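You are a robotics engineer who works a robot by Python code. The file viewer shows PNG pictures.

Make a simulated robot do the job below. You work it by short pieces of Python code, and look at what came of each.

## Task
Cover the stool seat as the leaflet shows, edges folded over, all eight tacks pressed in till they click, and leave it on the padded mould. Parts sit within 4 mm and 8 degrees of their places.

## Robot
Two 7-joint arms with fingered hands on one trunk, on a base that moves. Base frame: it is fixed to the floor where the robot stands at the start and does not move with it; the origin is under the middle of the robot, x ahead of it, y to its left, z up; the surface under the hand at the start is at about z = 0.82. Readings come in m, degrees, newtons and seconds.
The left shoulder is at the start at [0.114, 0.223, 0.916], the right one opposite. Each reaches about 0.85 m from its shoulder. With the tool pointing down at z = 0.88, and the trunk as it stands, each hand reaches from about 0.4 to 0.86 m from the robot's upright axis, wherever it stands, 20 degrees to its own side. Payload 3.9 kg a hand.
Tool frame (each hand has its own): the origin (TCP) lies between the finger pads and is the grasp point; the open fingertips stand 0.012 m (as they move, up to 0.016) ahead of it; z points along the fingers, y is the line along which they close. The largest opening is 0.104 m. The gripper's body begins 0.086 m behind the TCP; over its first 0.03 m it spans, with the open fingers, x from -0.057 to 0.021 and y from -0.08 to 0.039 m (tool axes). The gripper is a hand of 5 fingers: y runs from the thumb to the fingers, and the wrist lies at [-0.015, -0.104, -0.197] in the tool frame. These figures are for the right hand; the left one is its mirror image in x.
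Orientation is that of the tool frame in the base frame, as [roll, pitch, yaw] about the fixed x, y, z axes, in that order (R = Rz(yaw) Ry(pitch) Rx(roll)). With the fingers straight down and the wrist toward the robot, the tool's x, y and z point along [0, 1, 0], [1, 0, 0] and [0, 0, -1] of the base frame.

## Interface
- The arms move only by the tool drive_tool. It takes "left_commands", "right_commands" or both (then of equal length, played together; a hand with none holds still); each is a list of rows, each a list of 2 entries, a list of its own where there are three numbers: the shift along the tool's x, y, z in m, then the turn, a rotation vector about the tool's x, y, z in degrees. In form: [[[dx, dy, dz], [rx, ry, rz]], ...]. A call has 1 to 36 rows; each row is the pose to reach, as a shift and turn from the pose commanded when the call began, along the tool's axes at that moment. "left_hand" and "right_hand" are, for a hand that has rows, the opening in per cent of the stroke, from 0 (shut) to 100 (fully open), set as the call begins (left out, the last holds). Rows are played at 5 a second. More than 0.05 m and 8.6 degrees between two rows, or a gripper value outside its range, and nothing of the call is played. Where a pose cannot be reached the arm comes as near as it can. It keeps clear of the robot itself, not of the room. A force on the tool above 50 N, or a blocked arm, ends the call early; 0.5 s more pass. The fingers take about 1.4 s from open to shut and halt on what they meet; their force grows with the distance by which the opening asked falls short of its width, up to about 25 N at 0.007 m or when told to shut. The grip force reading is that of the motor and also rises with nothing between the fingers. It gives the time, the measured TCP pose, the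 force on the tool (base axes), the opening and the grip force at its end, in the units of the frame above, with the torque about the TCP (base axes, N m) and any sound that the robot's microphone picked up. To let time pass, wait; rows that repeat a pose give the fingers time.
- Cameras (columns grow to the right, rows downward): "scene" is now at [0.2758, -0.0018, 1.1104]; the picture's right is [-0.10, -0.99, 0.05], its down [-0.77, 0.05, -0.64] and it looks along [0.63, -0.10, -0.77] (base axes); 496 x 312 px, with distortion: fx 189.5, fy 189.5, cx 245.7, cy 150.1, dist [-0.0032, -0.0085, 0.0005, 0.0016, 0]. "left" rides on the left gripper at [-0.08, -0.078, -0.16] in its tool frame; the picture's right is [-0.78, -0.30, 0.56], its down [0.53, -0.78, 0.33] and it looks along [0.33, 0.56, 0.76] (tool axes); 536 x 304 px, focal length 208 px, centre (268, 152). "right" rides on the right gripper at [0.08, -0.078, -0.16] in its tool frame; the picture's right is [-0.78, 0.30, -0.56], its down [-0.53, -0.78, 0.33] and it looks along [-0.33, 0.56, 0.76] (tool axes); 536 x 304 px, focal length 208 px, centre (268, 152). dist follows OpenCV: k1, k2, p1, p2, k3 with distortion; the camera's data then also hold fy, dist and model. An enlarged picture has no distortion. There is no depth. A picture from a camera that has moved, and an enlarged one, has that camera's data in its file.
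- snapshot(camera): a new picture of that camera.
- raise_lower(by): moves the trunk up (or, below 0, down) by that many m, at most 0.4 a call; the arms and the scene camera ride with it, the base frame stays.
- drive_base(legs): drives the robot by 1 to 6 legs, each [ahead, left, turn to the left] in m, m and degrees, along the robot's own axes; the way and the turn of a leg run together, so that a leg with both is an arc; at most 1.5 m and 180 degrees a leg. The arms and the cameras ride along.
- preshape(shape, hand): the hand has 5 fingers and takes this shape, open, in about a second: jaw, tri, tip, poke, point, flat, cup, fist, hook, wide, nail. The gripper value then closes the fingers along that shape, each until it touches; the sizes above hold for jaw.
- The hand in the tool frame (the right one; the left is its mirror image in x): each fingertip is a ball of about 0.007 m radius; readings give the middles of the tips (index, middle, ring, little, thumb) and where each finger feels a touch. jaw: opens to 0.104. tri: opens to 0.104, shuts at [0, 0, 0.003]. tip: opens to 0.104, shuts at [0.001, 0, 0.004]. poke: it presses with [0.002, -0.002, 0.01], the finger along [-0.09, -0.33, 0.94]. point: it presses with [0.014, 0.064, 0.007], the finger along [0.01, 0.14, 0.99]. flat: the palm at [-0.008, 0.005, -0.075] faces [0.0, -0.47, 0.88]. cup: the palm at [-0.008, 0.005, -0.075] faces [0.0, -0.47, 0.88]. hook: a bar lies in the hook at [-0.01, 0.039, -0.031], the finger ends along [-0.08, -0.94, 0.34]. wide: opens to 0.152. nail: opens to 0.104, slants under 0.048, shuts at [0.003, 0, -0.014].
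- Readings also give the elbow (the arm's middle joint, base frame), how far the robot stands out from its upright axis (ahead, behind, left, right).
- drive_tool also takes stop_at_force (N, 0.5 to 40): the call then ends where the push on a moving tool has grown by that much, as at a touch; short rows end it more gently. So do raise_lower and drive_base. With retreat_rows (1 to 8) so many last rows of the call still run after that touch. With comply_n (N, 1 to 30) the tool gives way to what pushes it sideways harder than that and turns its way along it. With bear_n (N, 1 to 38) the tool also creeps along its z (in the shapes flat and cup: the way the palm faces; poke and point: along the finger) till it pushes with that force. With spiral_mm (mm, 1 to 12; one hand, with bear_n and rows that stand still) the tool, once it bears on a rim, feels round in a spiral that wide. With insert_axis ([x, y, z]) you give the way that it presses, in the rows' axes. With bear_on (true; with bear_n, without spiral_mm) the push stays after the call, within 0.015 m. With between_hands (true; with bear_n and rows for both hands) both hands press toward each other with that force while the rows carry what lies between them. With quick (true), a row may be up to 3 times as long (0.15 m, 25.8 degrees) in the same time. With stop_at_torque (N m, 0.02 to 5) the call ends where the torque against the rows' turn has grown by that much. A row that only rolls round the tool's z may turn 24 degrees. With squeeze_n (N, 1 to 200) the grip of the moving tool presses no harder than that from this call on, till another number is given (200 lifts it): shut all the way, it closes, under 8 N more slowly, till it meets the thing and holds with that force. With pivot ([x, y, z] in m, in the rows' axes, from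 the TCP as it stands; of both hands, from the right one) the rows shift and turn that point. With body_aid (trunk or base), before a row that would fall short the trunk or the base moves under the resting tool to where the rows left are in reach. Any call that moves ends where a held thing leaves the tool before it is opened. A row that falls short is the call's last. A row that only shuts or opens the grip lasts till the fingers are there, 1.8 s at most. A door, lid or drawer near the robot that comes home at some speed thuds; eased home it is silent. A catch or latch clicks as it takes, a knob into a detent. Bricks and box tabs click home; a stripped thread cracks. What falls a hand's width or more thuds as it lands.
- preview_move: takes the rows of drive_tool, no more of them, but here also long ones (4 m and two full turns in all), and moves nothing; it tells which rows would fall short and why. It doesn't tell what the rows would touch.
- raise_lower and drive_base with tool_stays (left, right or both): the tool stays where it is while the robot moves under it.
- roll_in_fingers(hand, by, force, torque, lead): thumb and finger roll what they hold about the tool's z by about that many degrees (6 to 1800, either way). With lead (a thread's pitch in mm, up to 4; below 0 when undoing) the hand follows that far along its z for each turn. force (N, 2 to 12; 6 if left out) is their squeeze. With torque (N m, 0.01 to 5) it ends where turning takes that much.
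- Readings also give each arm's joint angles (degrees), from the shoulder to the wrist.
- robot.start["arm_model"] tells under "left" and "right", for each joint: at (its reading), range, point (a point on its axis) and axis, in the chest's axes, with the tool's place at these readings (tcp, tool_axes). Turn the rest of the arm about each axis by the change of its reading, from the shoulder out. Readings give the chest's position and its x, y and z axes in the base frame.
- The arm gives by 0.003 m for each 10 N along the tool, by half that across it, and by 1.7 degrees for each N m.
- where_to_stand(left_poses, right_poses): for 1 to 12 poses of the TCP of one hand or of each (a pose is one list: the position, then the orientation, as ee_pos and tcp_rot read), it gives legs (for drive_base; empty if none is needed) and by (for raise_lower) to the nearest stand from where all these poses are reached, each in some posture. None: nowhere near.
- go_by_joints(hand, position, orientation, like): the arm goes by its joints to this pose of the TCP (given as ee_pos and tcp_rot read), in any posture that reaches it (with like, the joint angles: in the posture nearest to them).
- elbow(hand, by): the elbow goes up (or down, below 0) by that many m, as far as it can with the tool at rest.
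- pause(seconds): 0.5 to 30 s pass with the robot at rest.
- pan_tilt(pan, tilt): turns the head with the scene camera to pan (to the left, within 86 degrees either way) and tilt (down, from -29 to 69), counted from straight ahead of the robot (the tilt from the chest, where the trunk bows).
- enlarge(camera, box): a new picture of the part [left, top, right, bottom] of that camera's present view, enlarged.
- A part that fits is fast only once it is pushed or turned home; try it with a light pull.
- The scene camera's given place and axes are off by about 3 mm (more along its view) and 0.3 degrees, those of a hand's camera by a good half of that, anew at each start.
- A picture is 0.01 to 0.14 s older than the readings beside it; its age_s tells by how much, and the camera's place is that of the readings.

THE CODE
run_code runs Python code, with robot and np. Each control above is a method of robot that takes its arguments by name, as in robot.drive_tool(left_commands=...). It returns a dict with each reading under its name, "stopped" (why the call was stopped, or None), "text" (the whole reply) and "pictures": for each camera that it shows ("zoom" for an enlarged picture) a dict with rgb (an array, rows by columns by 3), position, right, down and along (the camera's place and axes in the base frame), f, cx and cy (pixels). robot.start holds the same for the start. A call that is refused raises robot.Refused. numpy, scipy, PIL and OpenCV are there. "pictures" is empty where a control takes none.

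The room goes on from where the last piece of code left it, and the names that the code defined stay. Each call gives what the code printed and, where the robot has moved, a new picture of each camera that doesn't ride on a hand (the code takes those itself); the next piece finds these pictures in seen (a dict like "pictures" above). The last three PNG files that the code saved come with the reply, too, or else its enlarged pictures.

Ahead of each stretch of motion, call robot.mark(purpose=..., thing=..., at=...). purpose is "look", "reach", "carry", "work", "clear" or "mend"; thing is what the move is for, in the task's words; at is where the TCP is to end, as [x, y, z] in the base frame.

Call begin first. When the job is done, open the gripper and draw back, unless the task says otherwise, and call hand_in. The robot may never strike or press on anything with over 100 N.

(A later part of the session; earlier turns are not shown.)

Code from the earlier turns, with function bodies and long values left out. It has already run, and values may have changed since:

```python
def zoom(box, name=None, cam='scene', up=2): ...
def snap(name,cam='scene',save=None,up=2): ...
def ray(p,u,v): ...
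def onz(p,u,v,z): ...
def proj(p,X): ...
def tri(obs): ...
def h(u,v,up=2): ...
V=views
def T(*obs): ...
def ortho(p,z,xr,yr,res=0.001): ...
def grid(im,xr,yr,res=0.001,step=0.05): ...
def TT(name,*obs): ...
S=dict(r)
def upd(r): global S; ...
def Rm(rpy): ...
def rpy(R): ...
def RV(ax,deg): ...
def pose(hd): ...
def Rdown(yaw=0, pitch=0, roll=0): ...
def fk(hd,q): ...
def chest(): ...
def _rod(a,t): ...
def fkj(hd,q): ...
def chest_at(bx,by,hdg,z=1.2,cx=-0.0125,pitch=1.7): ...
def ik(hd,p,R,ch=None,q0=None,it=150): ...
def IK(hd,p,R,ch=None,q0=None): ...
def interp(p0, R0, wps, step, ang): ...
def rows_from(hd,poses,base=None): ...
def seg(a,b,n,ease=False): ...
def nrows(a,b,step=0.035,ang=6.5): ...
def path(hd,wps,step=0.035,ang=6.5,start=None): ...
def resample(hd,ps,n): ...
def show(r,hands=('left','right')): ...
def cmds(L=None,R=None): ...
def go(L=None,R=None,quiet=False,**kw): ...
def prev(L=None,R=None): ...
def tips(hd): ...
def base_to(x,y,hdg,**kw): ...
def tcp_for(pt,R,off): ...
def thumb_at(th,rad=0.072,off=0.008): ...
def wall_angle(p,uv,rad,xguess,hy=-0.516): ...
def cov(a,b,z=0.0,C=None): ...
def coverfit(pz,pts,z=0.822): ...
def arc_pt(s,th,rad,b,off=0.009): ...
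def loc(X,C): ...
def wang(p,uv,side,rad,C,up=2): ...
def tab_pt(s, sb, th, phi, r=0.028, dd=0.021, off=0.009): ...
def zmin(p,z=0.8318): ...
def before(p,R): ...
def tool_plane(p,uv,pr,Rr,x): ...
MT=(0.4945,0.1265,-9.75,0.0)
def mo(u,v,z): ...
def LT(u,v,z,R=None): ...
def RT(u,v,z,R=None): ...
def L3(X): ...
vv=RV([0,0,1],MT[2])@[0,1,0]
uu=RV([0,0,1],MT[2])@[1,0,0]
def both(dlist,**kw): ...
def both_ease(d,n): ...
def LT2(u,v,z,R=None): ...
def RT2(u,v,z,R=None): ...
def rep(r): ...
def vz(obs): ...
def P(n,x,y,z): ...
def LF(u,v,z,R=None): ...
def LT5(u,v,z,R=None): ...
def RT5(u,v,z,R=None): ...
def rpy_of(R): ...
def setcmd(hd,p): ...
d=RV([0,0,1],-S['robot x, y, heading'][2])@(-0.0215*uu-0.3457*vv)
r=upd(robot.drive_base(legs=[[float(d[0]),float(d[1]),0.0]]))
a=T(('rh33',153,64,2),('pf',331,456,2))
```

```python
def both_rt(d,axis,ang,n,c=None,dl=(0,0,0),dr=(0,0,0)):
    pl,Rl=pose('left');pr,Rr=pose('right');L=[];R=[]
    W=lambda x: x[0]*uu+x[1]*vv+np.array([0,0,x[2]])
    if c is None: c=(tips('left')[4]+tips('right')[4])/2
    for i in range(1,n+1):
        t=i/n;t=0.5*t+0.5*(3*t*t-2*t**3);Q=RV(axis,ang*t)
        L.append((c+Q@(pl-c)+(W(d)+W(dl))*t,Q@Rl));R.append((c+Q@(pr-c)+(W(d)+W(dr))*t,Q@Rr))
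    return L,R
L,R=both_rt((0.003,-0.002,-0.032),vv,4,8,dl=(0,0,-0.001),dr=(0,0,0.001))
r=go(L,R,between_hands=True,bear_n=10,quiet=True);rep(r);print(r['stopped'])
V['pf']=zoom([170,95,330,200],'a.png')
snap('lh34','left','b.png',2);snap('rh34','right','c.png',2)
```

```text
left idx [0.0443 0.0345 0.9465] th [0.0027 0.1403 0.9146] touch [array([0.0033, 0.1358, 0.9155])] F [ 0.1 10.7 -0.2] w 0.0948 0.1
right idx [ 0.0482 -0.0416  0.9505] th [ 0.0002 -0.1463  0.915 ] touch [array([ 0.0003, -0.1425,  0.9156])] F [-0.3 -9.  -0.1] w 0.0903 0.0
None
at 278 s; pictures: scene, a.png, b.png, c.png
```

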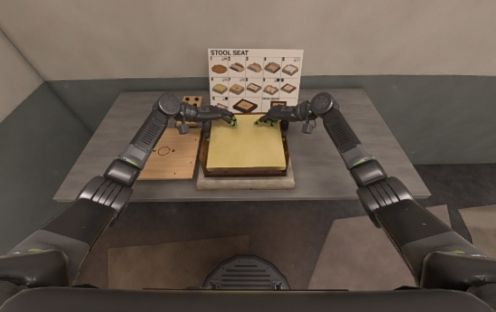

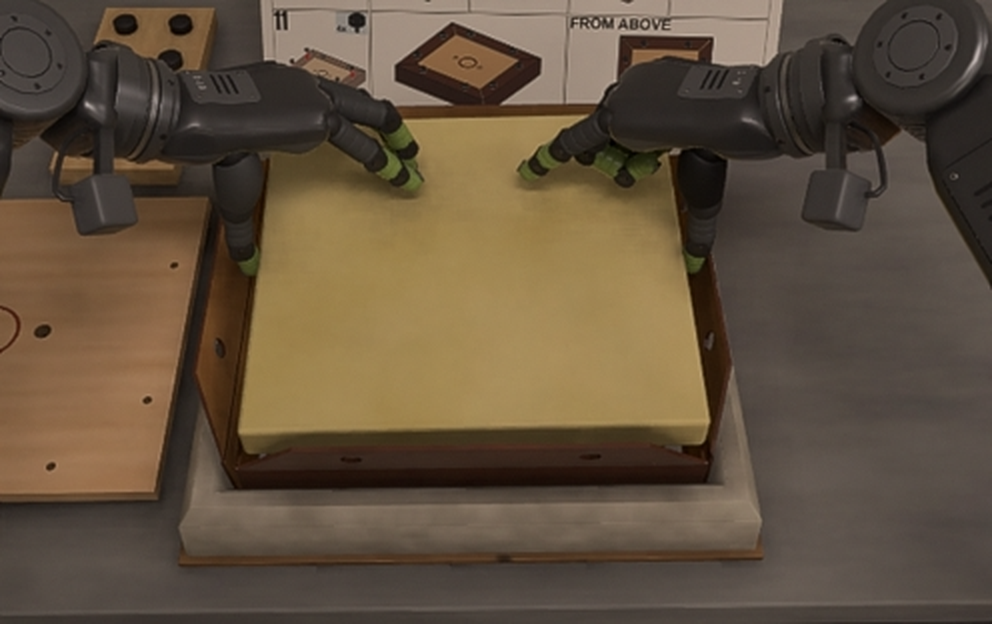

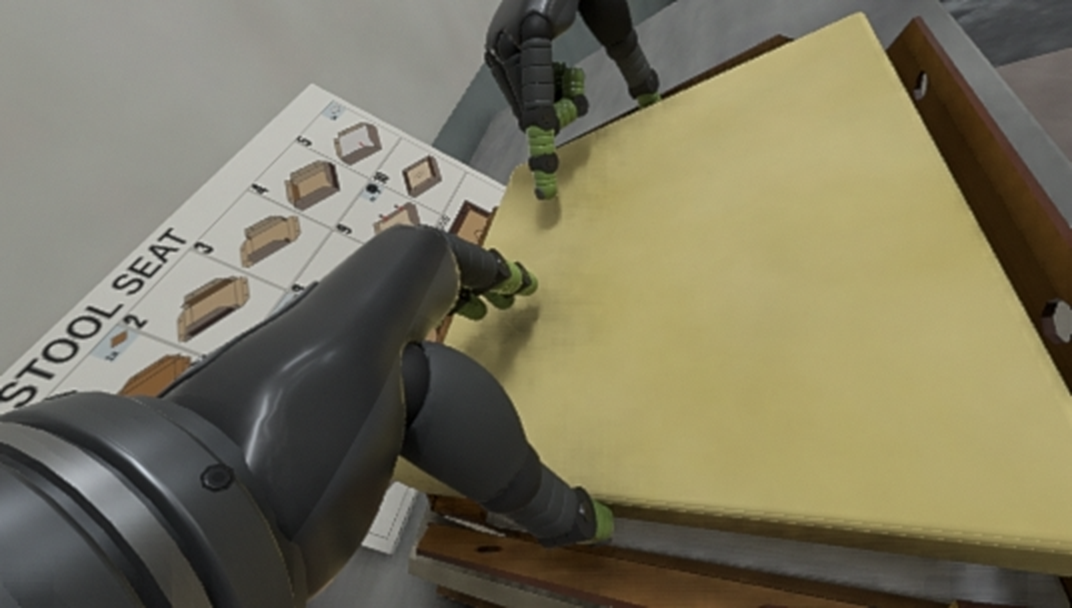

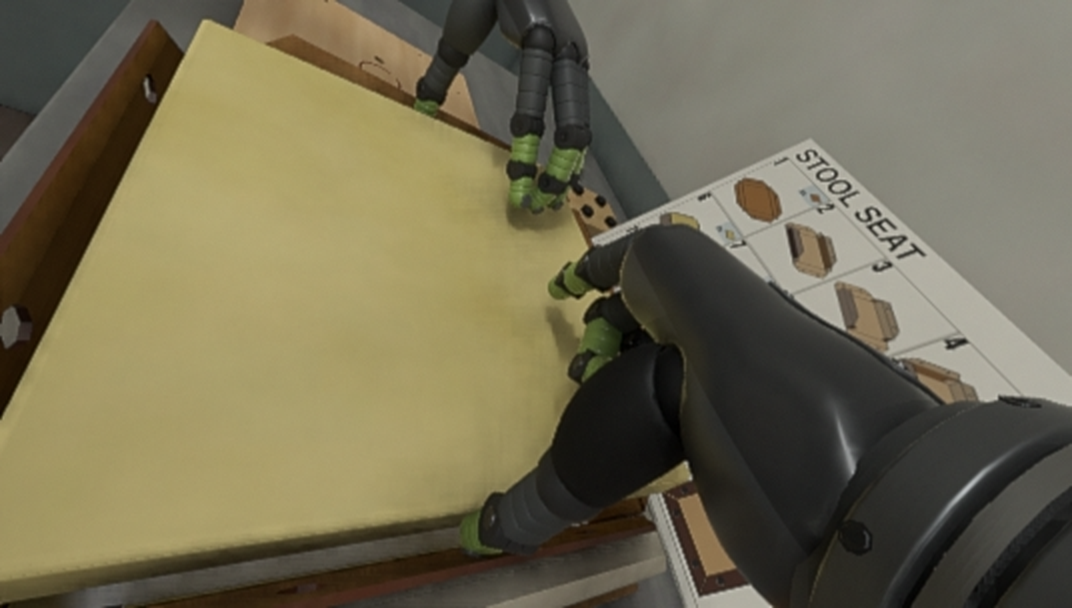

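```python
a=T(('pf',239,434,2),('rh34',204,20,2));print('NL',np.round(L3(a[0]),4),a[1])
a=T(('pf',710,427,2),('lh34',861,13,2));print('NR',np.round(L3(a[0]),4),a[1])
for z in (0.920,0.923,0.926):
    print('sc',[P('pf',*q,z) for q in ((239,434),(710,427),(410,118),(580,115))])
    print('lh',[P('lh34',*q,z) for q in ((861,13),(516,168),(1060,375))],'rh',[P('rh34',*q,z) for q in ((204,20),(3,418),(580,228))])
print('flap far top',P('pf',500,105,0.922),'near top',P('pf',480,446,0.922),'near crease',P('pf',480,470,0.884))
```

```text
NL [-0.1288  0.1309  0.9193] [0.0008, 0.0008]
NR [-0.127  -0.1431  0.9177] [0.0007, 0.0007]
sc [array([-0.1284,  0.1311,  0.92  ]), array([-0.1277, -0.1429,  0.92  ]), array([0.144 , 0.0384, 0.92  ]), array([ 0.1448, -0.0861,  0.92  ])]
lh [array([-0.1269, -0.1372,  0.92  ]), array([ 0.1385, -0.1614,  0.92  ]), array([-0.1283,  0.0921,  0.92  ])] rh [array([-0.1291,  0.1284,  0.92  ]), array([-0.1285, -0.1074,  0.92  ]), array([0.1426, 0.0765, 0.92  ])]
sc [array([-0.1303,  0.1304,  0.923 ]), array([-0.1297, -0.1421,  0.923 ]), array([0.1406, 0.0381, 0.923 ]), array([ 0.1414, -0.0857,  0.923 ])]
lh [array([-0.1261, -0.1309,  0.923 ]), array([ 0.1338, -0.1547,  0.923 ]), array([-0.1275,  0.0937,  0.923 ])] rh [array([-0.1284,  0.1222,  0.923 ]), array([-0.1278, -0.1088,  0.923 ]), array([0.1378, 0.0715, 0.923 ])]
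sc [array([-0.1323,  0.1296,  0.926 ]), array([-0.1316, -0.1414,  0.926 ]), array([0.1371, 0.0379, 0.926 ]), array([ 0.138 , -0.0852,  0.926 ])]
lh [array([-0.1254, -0.1247,  0.926 ]), array([ 0.1291, -0.1479,  0.926 ]), array([-0.1267,  0.0952,  0.926 ])] rh [array([-0.1277,  0.1161,  0.926 ]), array([-0.127 , -0.1101,  0.926 ]), array([0.133 , 0.0664, 0.926 ])]
flap far top [ 0.1547 -0.0277  0.922 ] near top [-0.14   -0.0089  0.922 ] near crease [-0.1331 -0.0089  0.884 ]
at 278 s; pictures: none, as the robot has not moved
```

```python
L,R=both_rt((0.001,0.0007,-0.018),vv,2,6)
r=go(L,R,between_hands=True,bear_n=7,quiet=True);rep(r);print(r['stopped'])
V['pf']=zoom([170,95,330,200],'a.png')
snap('lh35','left','b.png',2);snap('rh35','right','c.png',2)
```

```text
left idx [0.0461 0.0349 0.9281] th [0.0036 0.1406 0.8972] touch [array([0.0036, 0.1364, 0.8974])] F [-0.1  6.7  1. ] w 0.0947 0.1
right idx [ 0.0506 -0.0435  0.932 ] th [ 0.0011 -0.1461  0.8982] touch [array([ 0.0016, -0.1447,  0.8982])] F [ 0.5 -6.9  0.8] w 0.0898 0.1
None
at 283 s; pictures: scene, a.png, b.png, c.png
```

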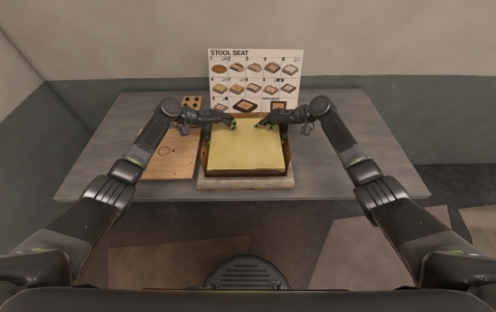

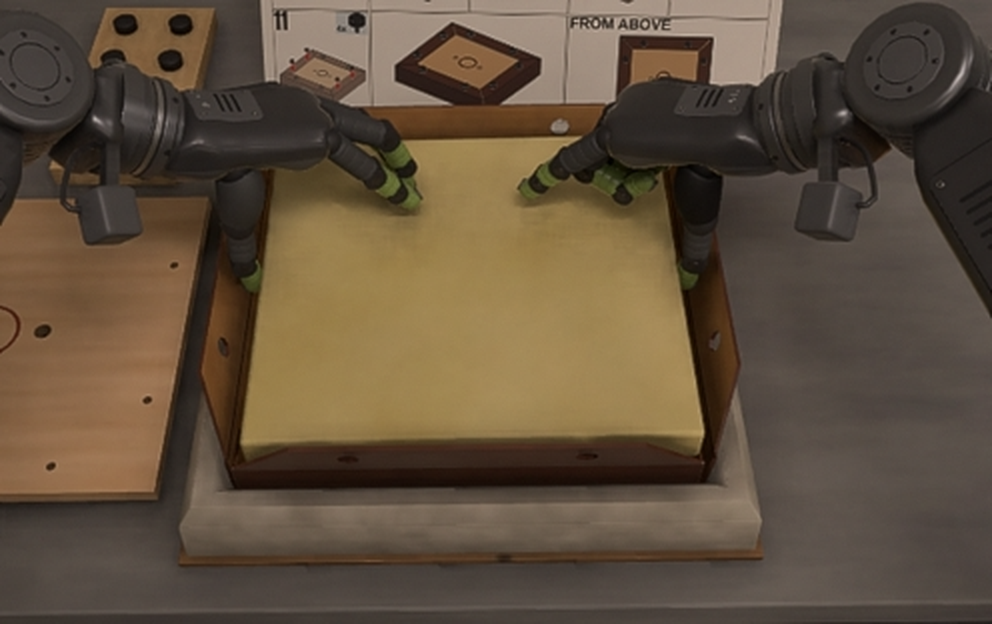

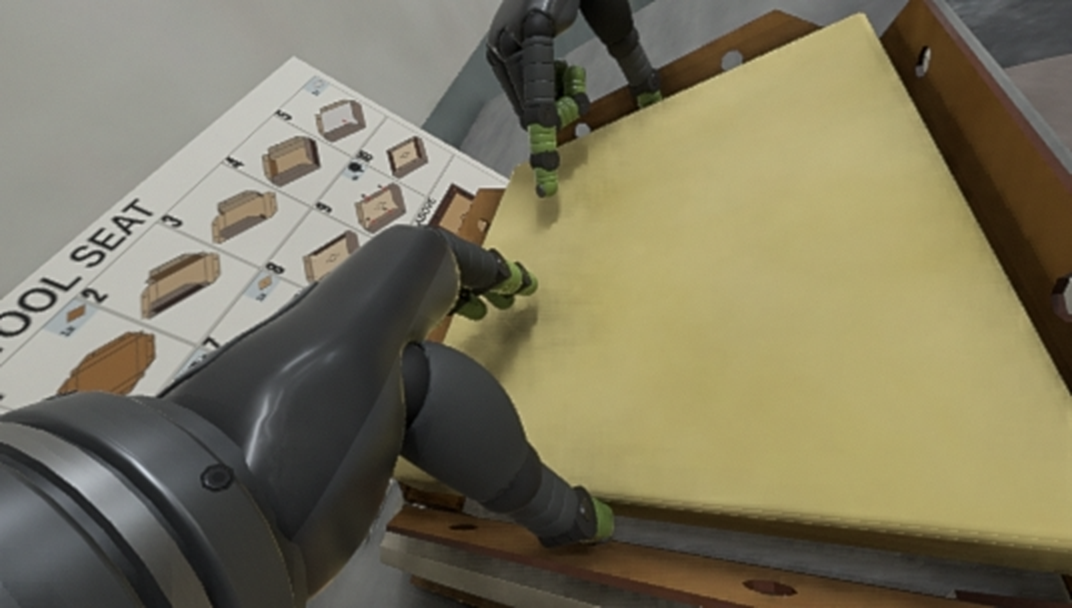

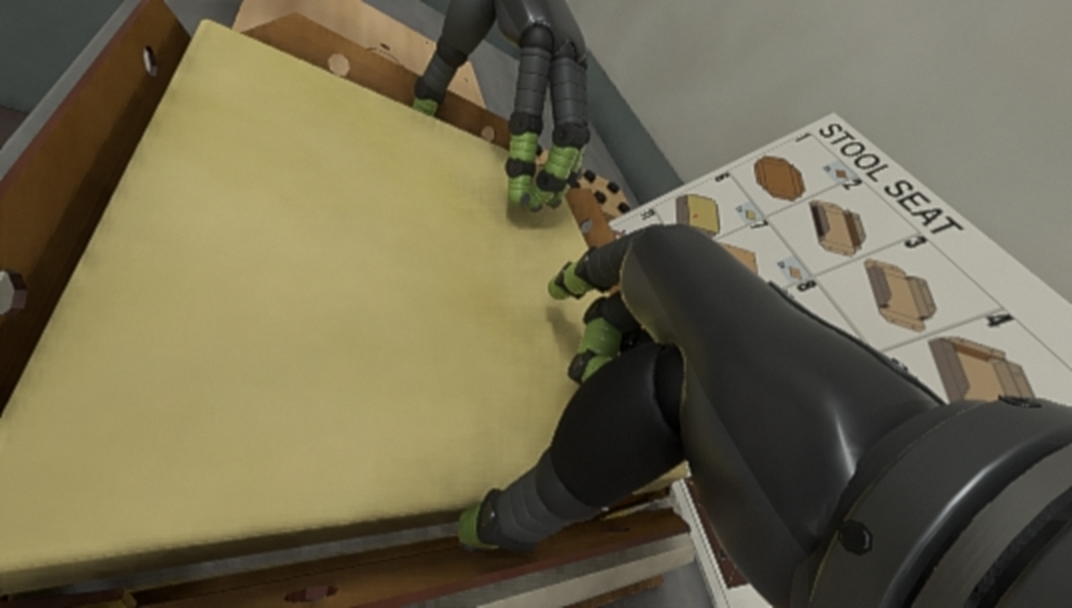

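```python
robot.mark(purpose='clear',thing='foam',at=[float(x) for x in pose('right')[0]-0.006*vv])
pl,Rl=pose('left');pr,Rr=pose('right')
L=path('left',[(pl+0.0035*vv,Rl,1),(pl+0.0075*vv+[0,0,0.003],Rl,2),(pl+0.0075*vv+[0,0,0.003],Rl,1)])
R=path('right',[(pr-0.002*vv,Rr,1),(pr-0.0055*vv+[0,0,0.003],Rr,2),(pr-0.0055*vv+[0,0,0.003],Rr,1)])
r=go(L,R,quiet=True);rep(r);print(r['stopped'],[l for l in r['text'].split('\n') if 'sound' in l or 'heard' in l])
V['pf']=zoom([170,95,330,200],'a.png')
snap('lh36','left','b.png',2);snap('rh36','right','c.png',2)
```

```text
left idx [0.0464 0.0416 0.9296] th [0.0018 0.1439 0.8989] touch [array([0.0034, 0.1394, 0.8981])] F [ 0.3  3.6 -0.3] w 0.093 0.2
right idx [ 0.0498 -0.0454  0.9349] th [-0.0004 -0.1457  0.8998] touch [array([ 0.0003, -0.143 ,  0.9009])] F [ 0.2 -3.9 -0.7] w 0.0888 0.1
None []
at 284 s; pictures: scene, a.png, b.png, c.png
```

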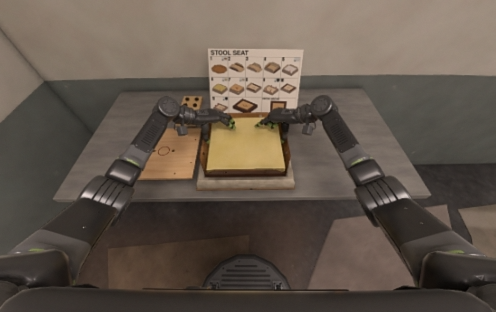

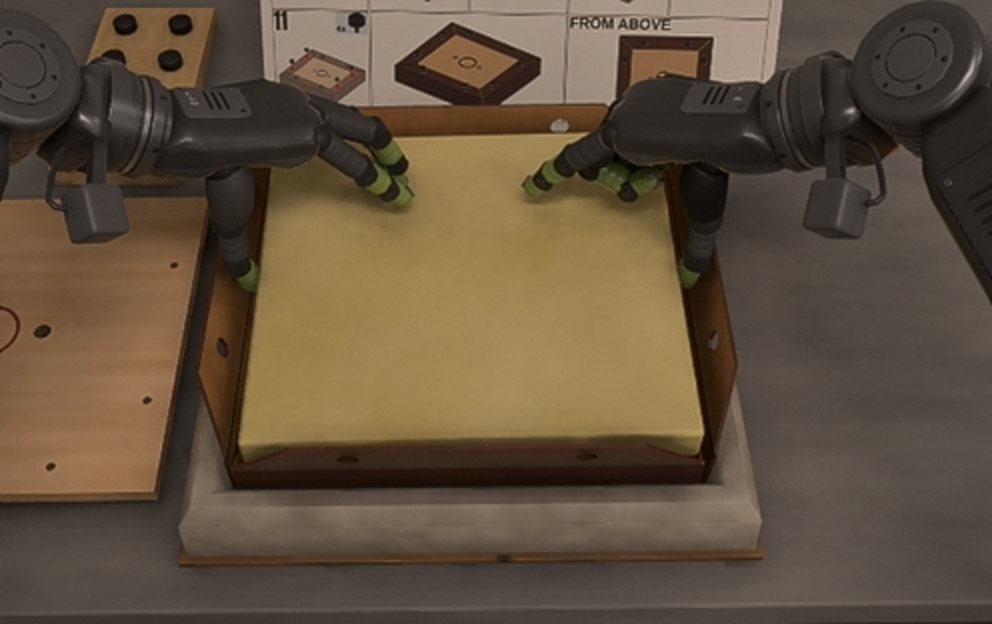

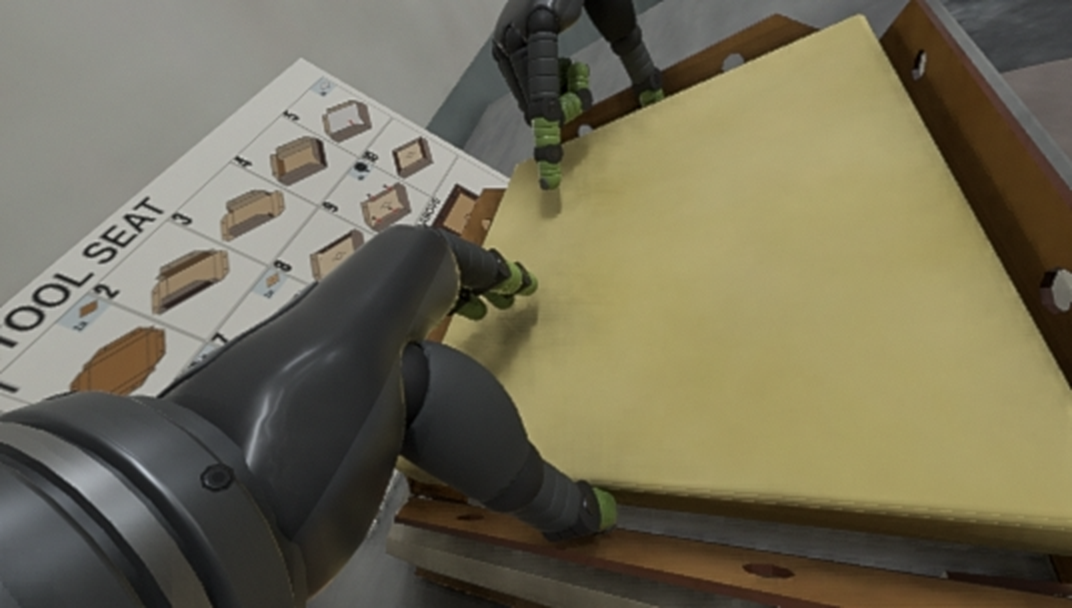

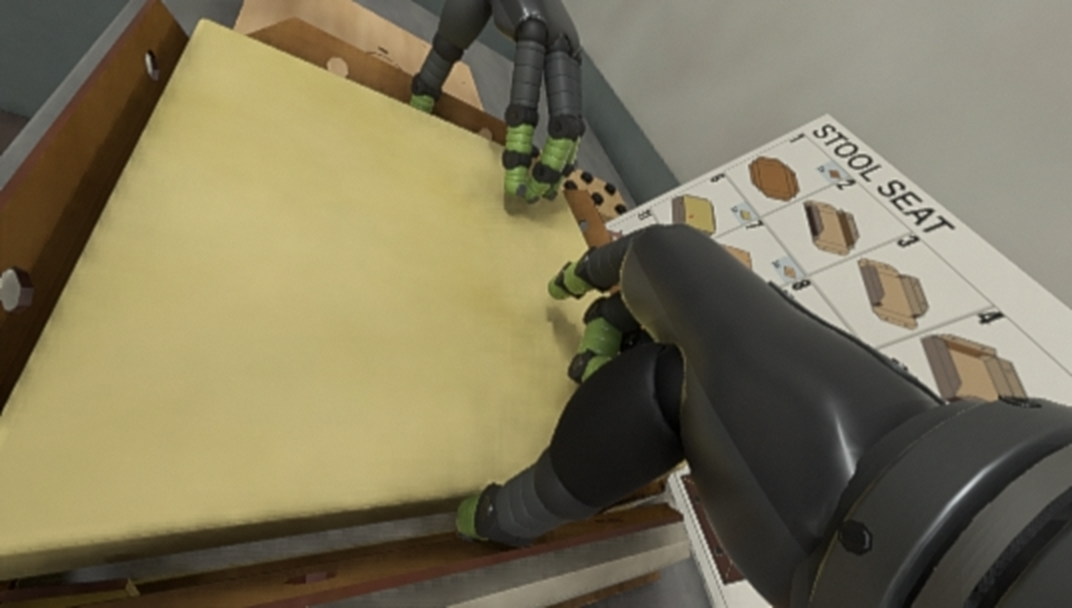

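```python
pl,Rl=pose('left');pr,Rr=pose('right')
L=path('left',[(pl+0.007*vv+[0,0,-0.001],Rl,3),(pl+0.007*vv+[0,0,-0.001],Rl,1)])
R=path('right',[(pr-0.007*vv+[0,0,-0.001],Rr,3),(pr-0.007*vv+[0,0,-0.001],Rr,1)])
r=go(L,R,quiet=True);rep(r);print(r['stopped'],[l for l in r['text'].split('\n') if 'sound' in l or 'heard' in l],S['left_fingertips'][4],S['right_fingertips'][4])
V['pf']=zoom([170,95,330,200],'a.png')
snap('lh37','left','b.png',2);snap('rh37','right','c.png',2)
```

```text
left idx [0.0497 0.0473 0.9288] th [0.0066 0.1438 0.8985] touch [array([0.0074, 0.1487, 0.8966])] F [-0.6 -2.4  1.3] w 0.0921 0.1
right idx [ 0.0496 -0.0524  0.934 ] th [-0.0005 -0.1465  0.8997] touch [array([ 0.0008, -0.1511,  0.898 ])] F [-0.1  1.3  0.8] w 0.0875 0.0
None [] [-0.002, -0.0531, 0.0018] [0.0032, -0.0539, 0.0024]
at 289 s; pictures: scene, a.png, b.png, c.png
```

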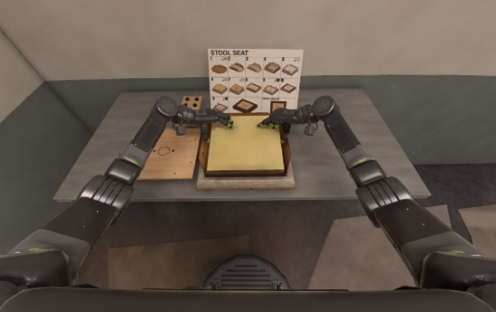

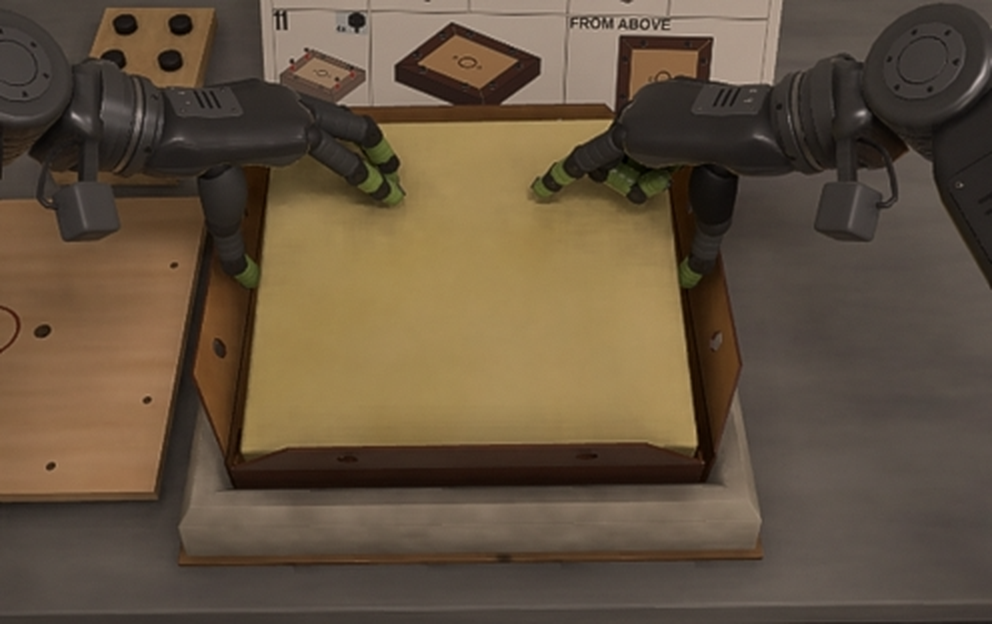

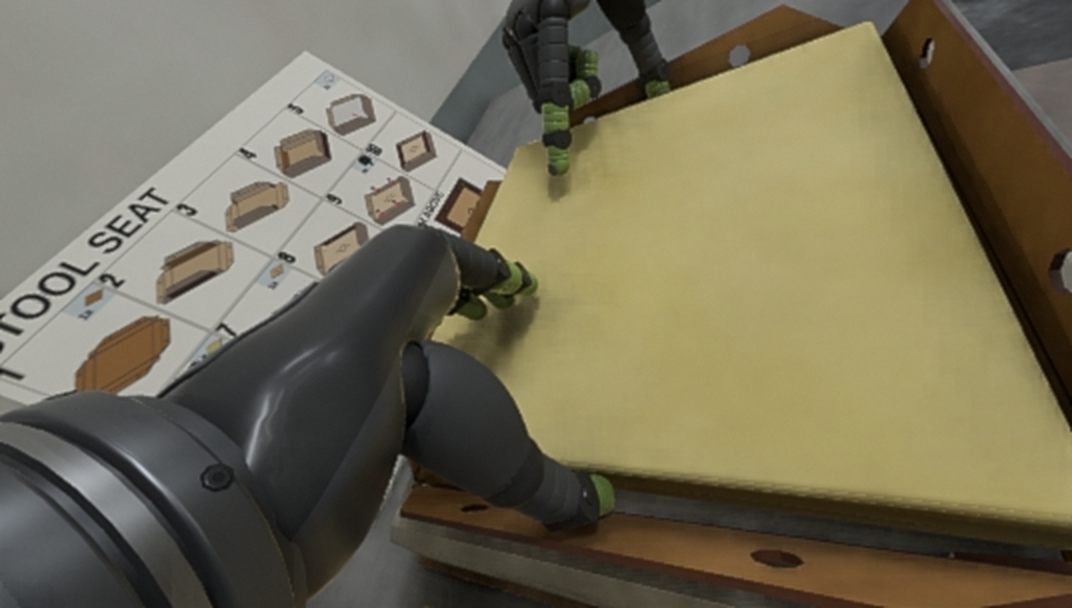

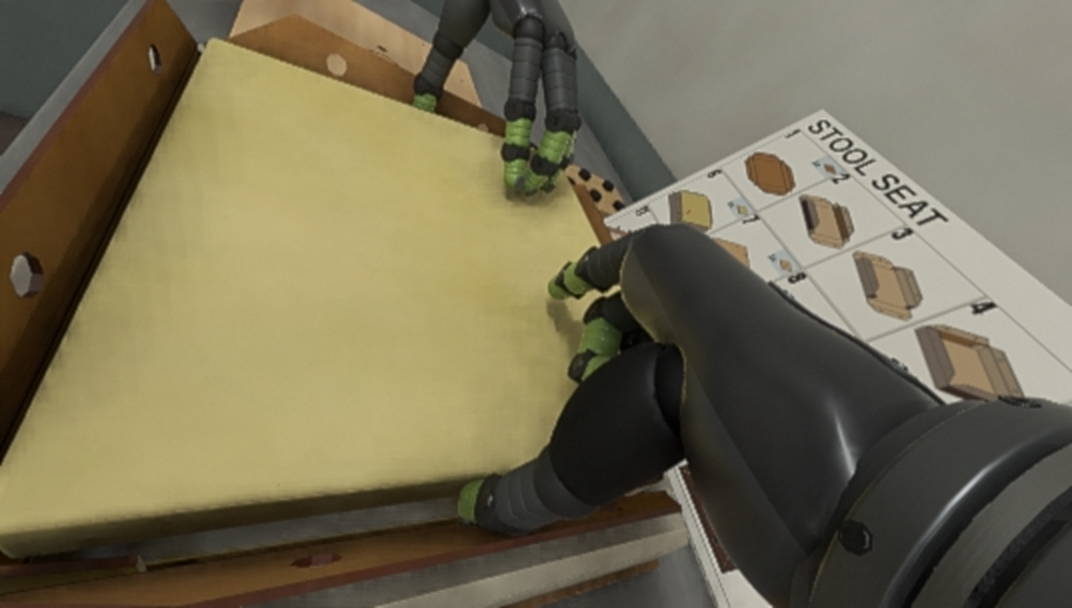

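```python
robot.mark(purpose='work',thing='foam',at=[float(x) for x in RT5(0.0,-0.152,0.916,Rdown(MT[2]+65,-3))[0]])
RL7=Rdown(MT[2]-65,-3);RR7=Rdown(MT[2]+65,-3)
L=path('left',[LT5(0.002,0.151,0.901,Rdown(MT[2]-65,9))+(3,),LT5(0.0,0.152,0.914,RL7)+(4,)])
R=path('right',[RT5(0.0,-0.153,0.901,Rdown(MT[2]+65,9))+(3,),RT5(0.0,-0.154,0.914,RR7)+(4,)])
prev(L,R);print(S['left_joint angles'],S['right_joint angles'])
```

```text
every row is in reach
left fingertips at the last pose, as now bent (base frame): [[0.545, 0.164, 0.906], [0.561, 0.166, 0.906], [0.578, 0.169, 0.909], [0.592, 0.175, 0.929], [0.52, 0.27, 0.913]]
right fingertips at the last pose, as now bent (base frame): [[0.538, 0.072, 0.907], [0.512, 0.018, 0.959], [0.524, 0.006, 0.967], [0.533, 0.0, 0.974], [0.473, -0.019, 0.913]]
[44.4, 19.6, -29.5, 60.6, 80.7, -65.6, -56.0] [43.8, 18.7, -28.4, 62.5, 78.3, -66.6, -55.0]
at 289 s; pictures: scene
```

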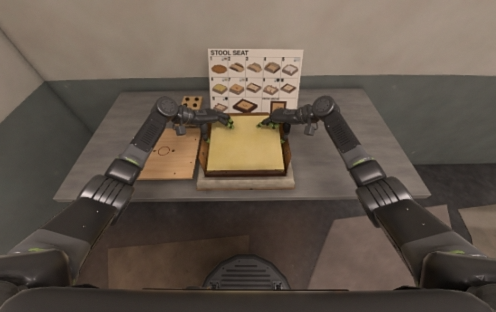

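```python
r=go(L,R,stop_at_force=8,quiet=True);rep(r);print(r['stopped'],[l for l in r['text'].split('\n') if 'sound' in l or 'heard' in l],S['left_fingertips'][4],S['right_fingertips'][4])
V['pf']=zoom([170,95,330,200],'a.png')
snap('lh38','left','b.png',2);snap('rh38','right','c.png',2)
```

```text
left idx [0.0416 0.0442 0.9061] th [-0.0006  0.1464  0.913 ] touch [array([0.0024, 0.1548, 0.9074])] F [-0.4 -0.9  0.6] w 0.0931 0.0
right idx [ 0.0508 -0.0465  0.9065] th [ 0.0035 -0.1481  0.9129] touch [array([ 0.0059, -0.1555,  0.9056])] F [-0.9  0.9 -0.2] w 0.0877 0.2
None [] [-0.0011, -0.0539, 0.0022] [0.0008, -0.0541, 0.0016]
at 295 s; pictures: scene, a.png, b.png, c.png
```

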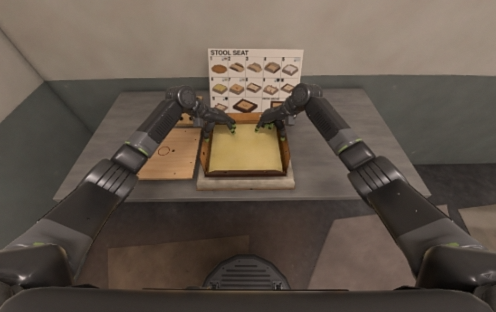

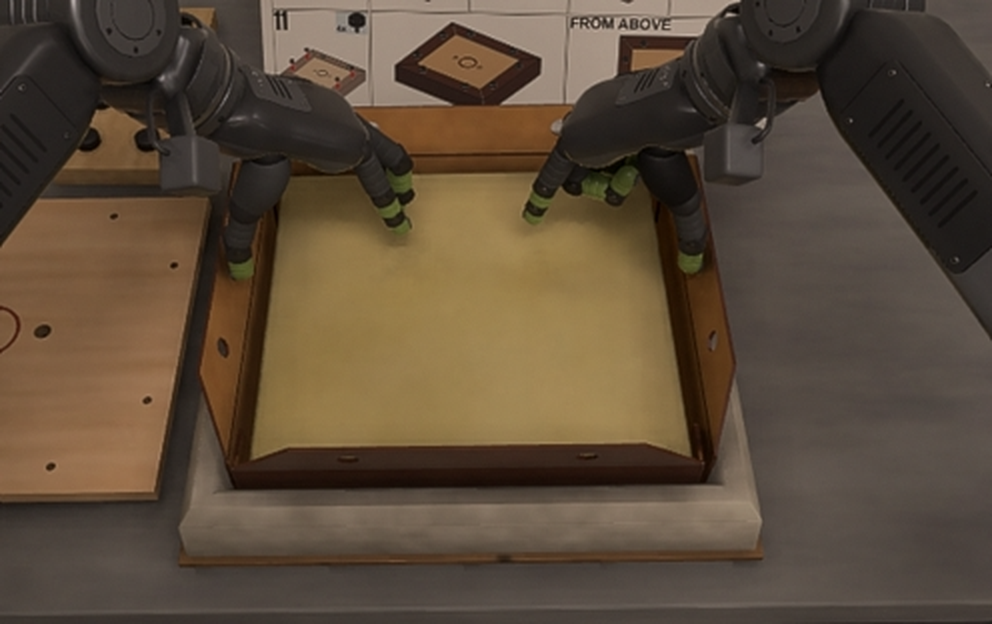

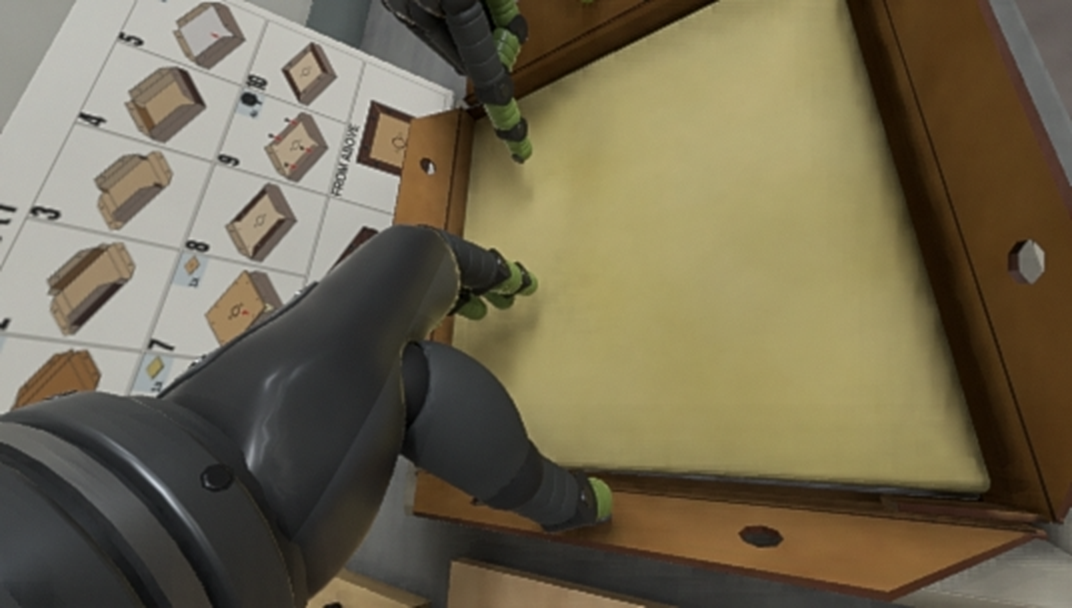

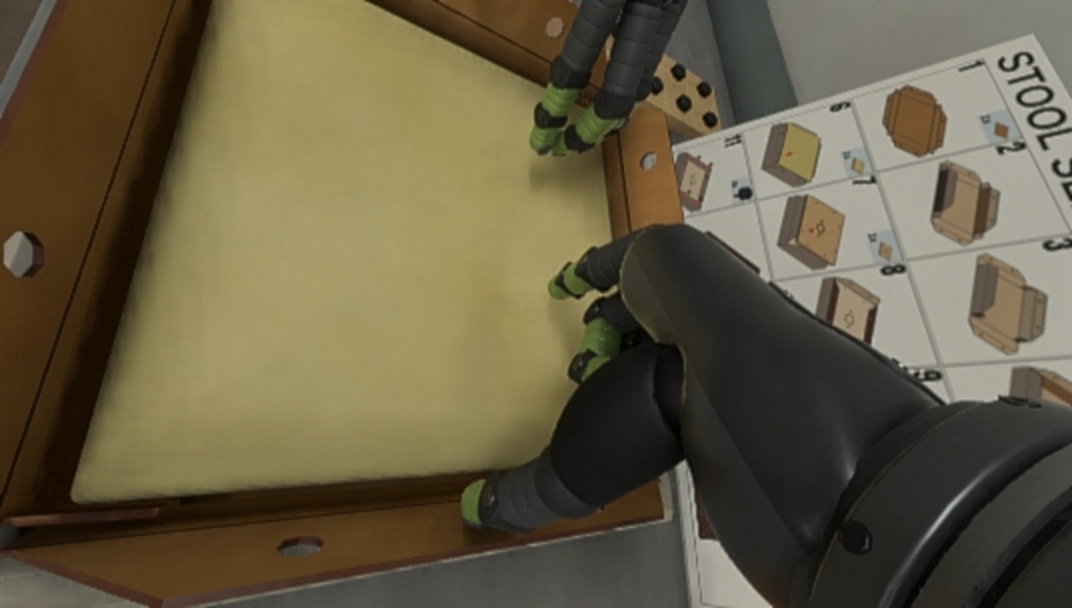

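```python
for z in (0.863,0.866,0.870):
    print(z,'lh NL',P('lh38',990,490,z),'FR',P('lh38',474,122,z),'near',P('lh38',848,0,z),'| rh NR',P('rh38',73,500,z),'FL',P('rh38',603,110,z),'near',P('rh38',212,0,z))
    print('   sc',[P('pf',*q,z) for q in ((250,455),(691,453),(653,172),(282,177))])
print('crease lh near',P('lh38',905,0,0.884),P('lh38',1052,517,0.884),'left',P('lh38',700,504,0.884),P('lh38',1030,533,0.884),'far',P('lh38',463,110,0.884),P('lh38',447,225,0.884))
print('crease rh near',P('rh38',175,0,0.884),P('rh38',3,510,0.884),'right',P('rh38',20,553,0.884),P('rh38',450,503,0.884),'far',P('rh38',620,130,0.884),P('rh38',630,228,0.884))
V['z1']=zoom([430,210,536,290],'a.png','left')
V['z2']=zoom([0,210,106,290],'b.png','right')
```

```text
0.863 lh NL [-0.1241  0.1323  0.863 ] FR [ 0.1397 -0.1467  0.863 ] near [-0.1239 -0.1038  0.863 ] | rh NR [-0.1228 -0.1388  0.863 ] FL [0.1447 0.1574 0.863 ] near [-0.1267  0.0953  0.863 ]
   sc [array([-0.1072,  0.1365,  0.863 ]), array([-0.1099, -0.1423,  0.863 ]), array([ 0.1434, -0.1461,  0.863 ]), array([0.1433, 0.1401, 0.863 ])]
0.866 lh NL [-0.1235  0.1322  0.866 ] FR [ 0.1366 -0.1428  0.866 ] near [-0.1233 -0.1005  0.866 ] | rh NR [-0.1222 -0.1387  0.866 ] FL [0.1416 0.1534 0.866 ] near [-0.126   0.0922  0.866 ]
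   sc [array([-0.109 ,  0.1358,  0.866 ]), array([-0.1117, -0.1417,  0.866 ]), array([ 0.1403, -0.1454,  0.866 ]), array([0.1402, 0.1393, 0.866 ])]
0.87 lh NL [-0.1226  0.1321  0.87  ] FR [ 0.1325 -0.1377  0.87  ] near [-0.1224 -0.0962  0.87  ] | rh NR [-0.1212 -0.1385  0.87  ] FL [0.1375 0.148  0.87  ] near [-0.125  0.088  0.87 ]
   sc [array([-0.1115,  0.1349,  0.87  ]), array([-0.1142, -0.1408,  0.87  ]), array([ 0.1362, -0.1444,  0.87  ]), array([0.136 , 0.1384, 0.87  ])]
crease lh near [-0.1375 -0.0675  0.884 ] [-0.1307  0.1378  0.884 ] left [-0.034  0.144  0.884] [-0.1253  0.1426  0.884 ] far [ 0.1326 -0.139   0.884 ] [ 0.1338 -0.03    0.884 ]
crease rh near [-0.133   0.0646  0.884 ] [-0.1316 -0.1391  0.884 ] right [-0.1255 -0.1507  0.884 ] [ 0.0017 -0.1495  0.884 ] far [0.14   0.1166 0.884 ] [0.1374 0.0247 0.884 ]
at 297 s; pictures: a.png, b.png
```

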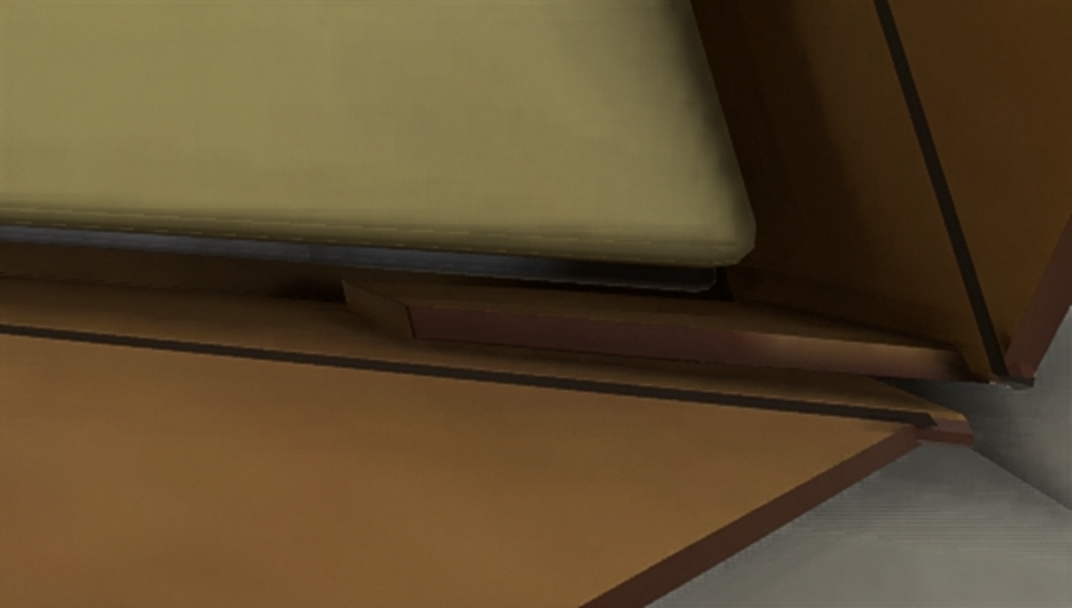

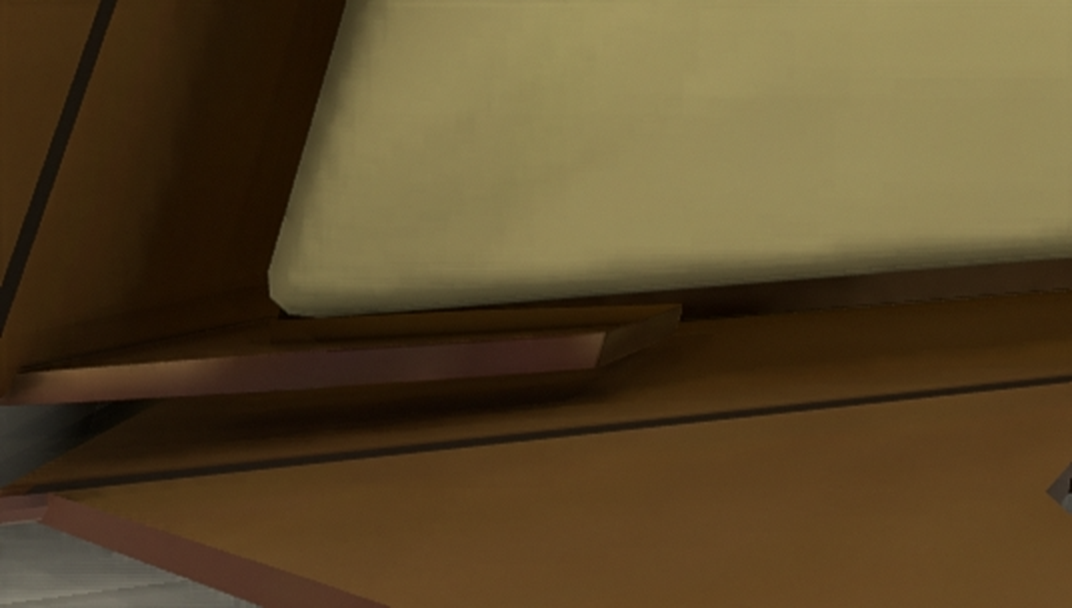

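```python
robot.mark(purpose='clear',thing='foam',at=[float(x) for x in RT5(0.002,-0.155,0.955)[0]])
L=path('left',[LT5(0.001,0.146,0.93,Rdown(MT[2]-65,2))+(2,),LT5(0.002,0.16,0.955)+(3,)])
R=path('right',[RT5(0.001,-0.148,0.93,Rdown(MT[2]+65,2))+(2,),RT5(0.002,-0.155,0.955)+(3,)])
r=go(L,R,left_hand=100,right_hand=100,quiet=True);rep(r);print(r['stopped'],S['left_fingertips'][4],S['right_fingertips'][4])
V['pf']=zoom([170,95,330,200],'b.png')
robot.mark(purpose='reach',thing='board',at=[float(x) for x in RT5(0.002,0.188,0.841)[0]])
b=mo(-0.535,0.345,0);r=base_to(b[0],b[1],MT[2]);rep(r);print(S['left_fingertips'][4],S['right_fingertips'][4])
V['pb1']=zoom([170,95,330,200],'a.png')
snap('lh39','left','b.png',2);snap('rh39','right','c.png',2)
```

```text
left idx [0.0444 0.0566 0.9932] th [0.0031 0.1596 0.9559] touch [] F [-0.1 -0.8 -0.6] w 0.1032 0.1
right idx [ 0.0494 -0.0531  0.996 ] th [ 0.005  -0.1535  0.9561] touch [] F [-0.1 -0.2 -0.1] w 0.0974 0.0
None [0.0, -0.0601, 0.0018] [-0.0006, -0.0587, 0.0017]
base [0.0273, 0.5569, -9.7] None
left idx [0.0532 0.4036 0.992 ] th [0.0109 0.5061 0.9544] touch [] F [-0.4  0.  -0.2] w 0.1032 0.1
right idx [0.0578 0.294  0.9957] th [0.0144 0.1933 0.9554] touch [] F [ 0.6 -0.5 -0.8] w 0.0974 0.0
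[0.0, -0.0601, 0.0018] [-0.0006, -0.0587, 0.0017]
at 303 s; pictures: scene, a.png, b.png, c.png
```

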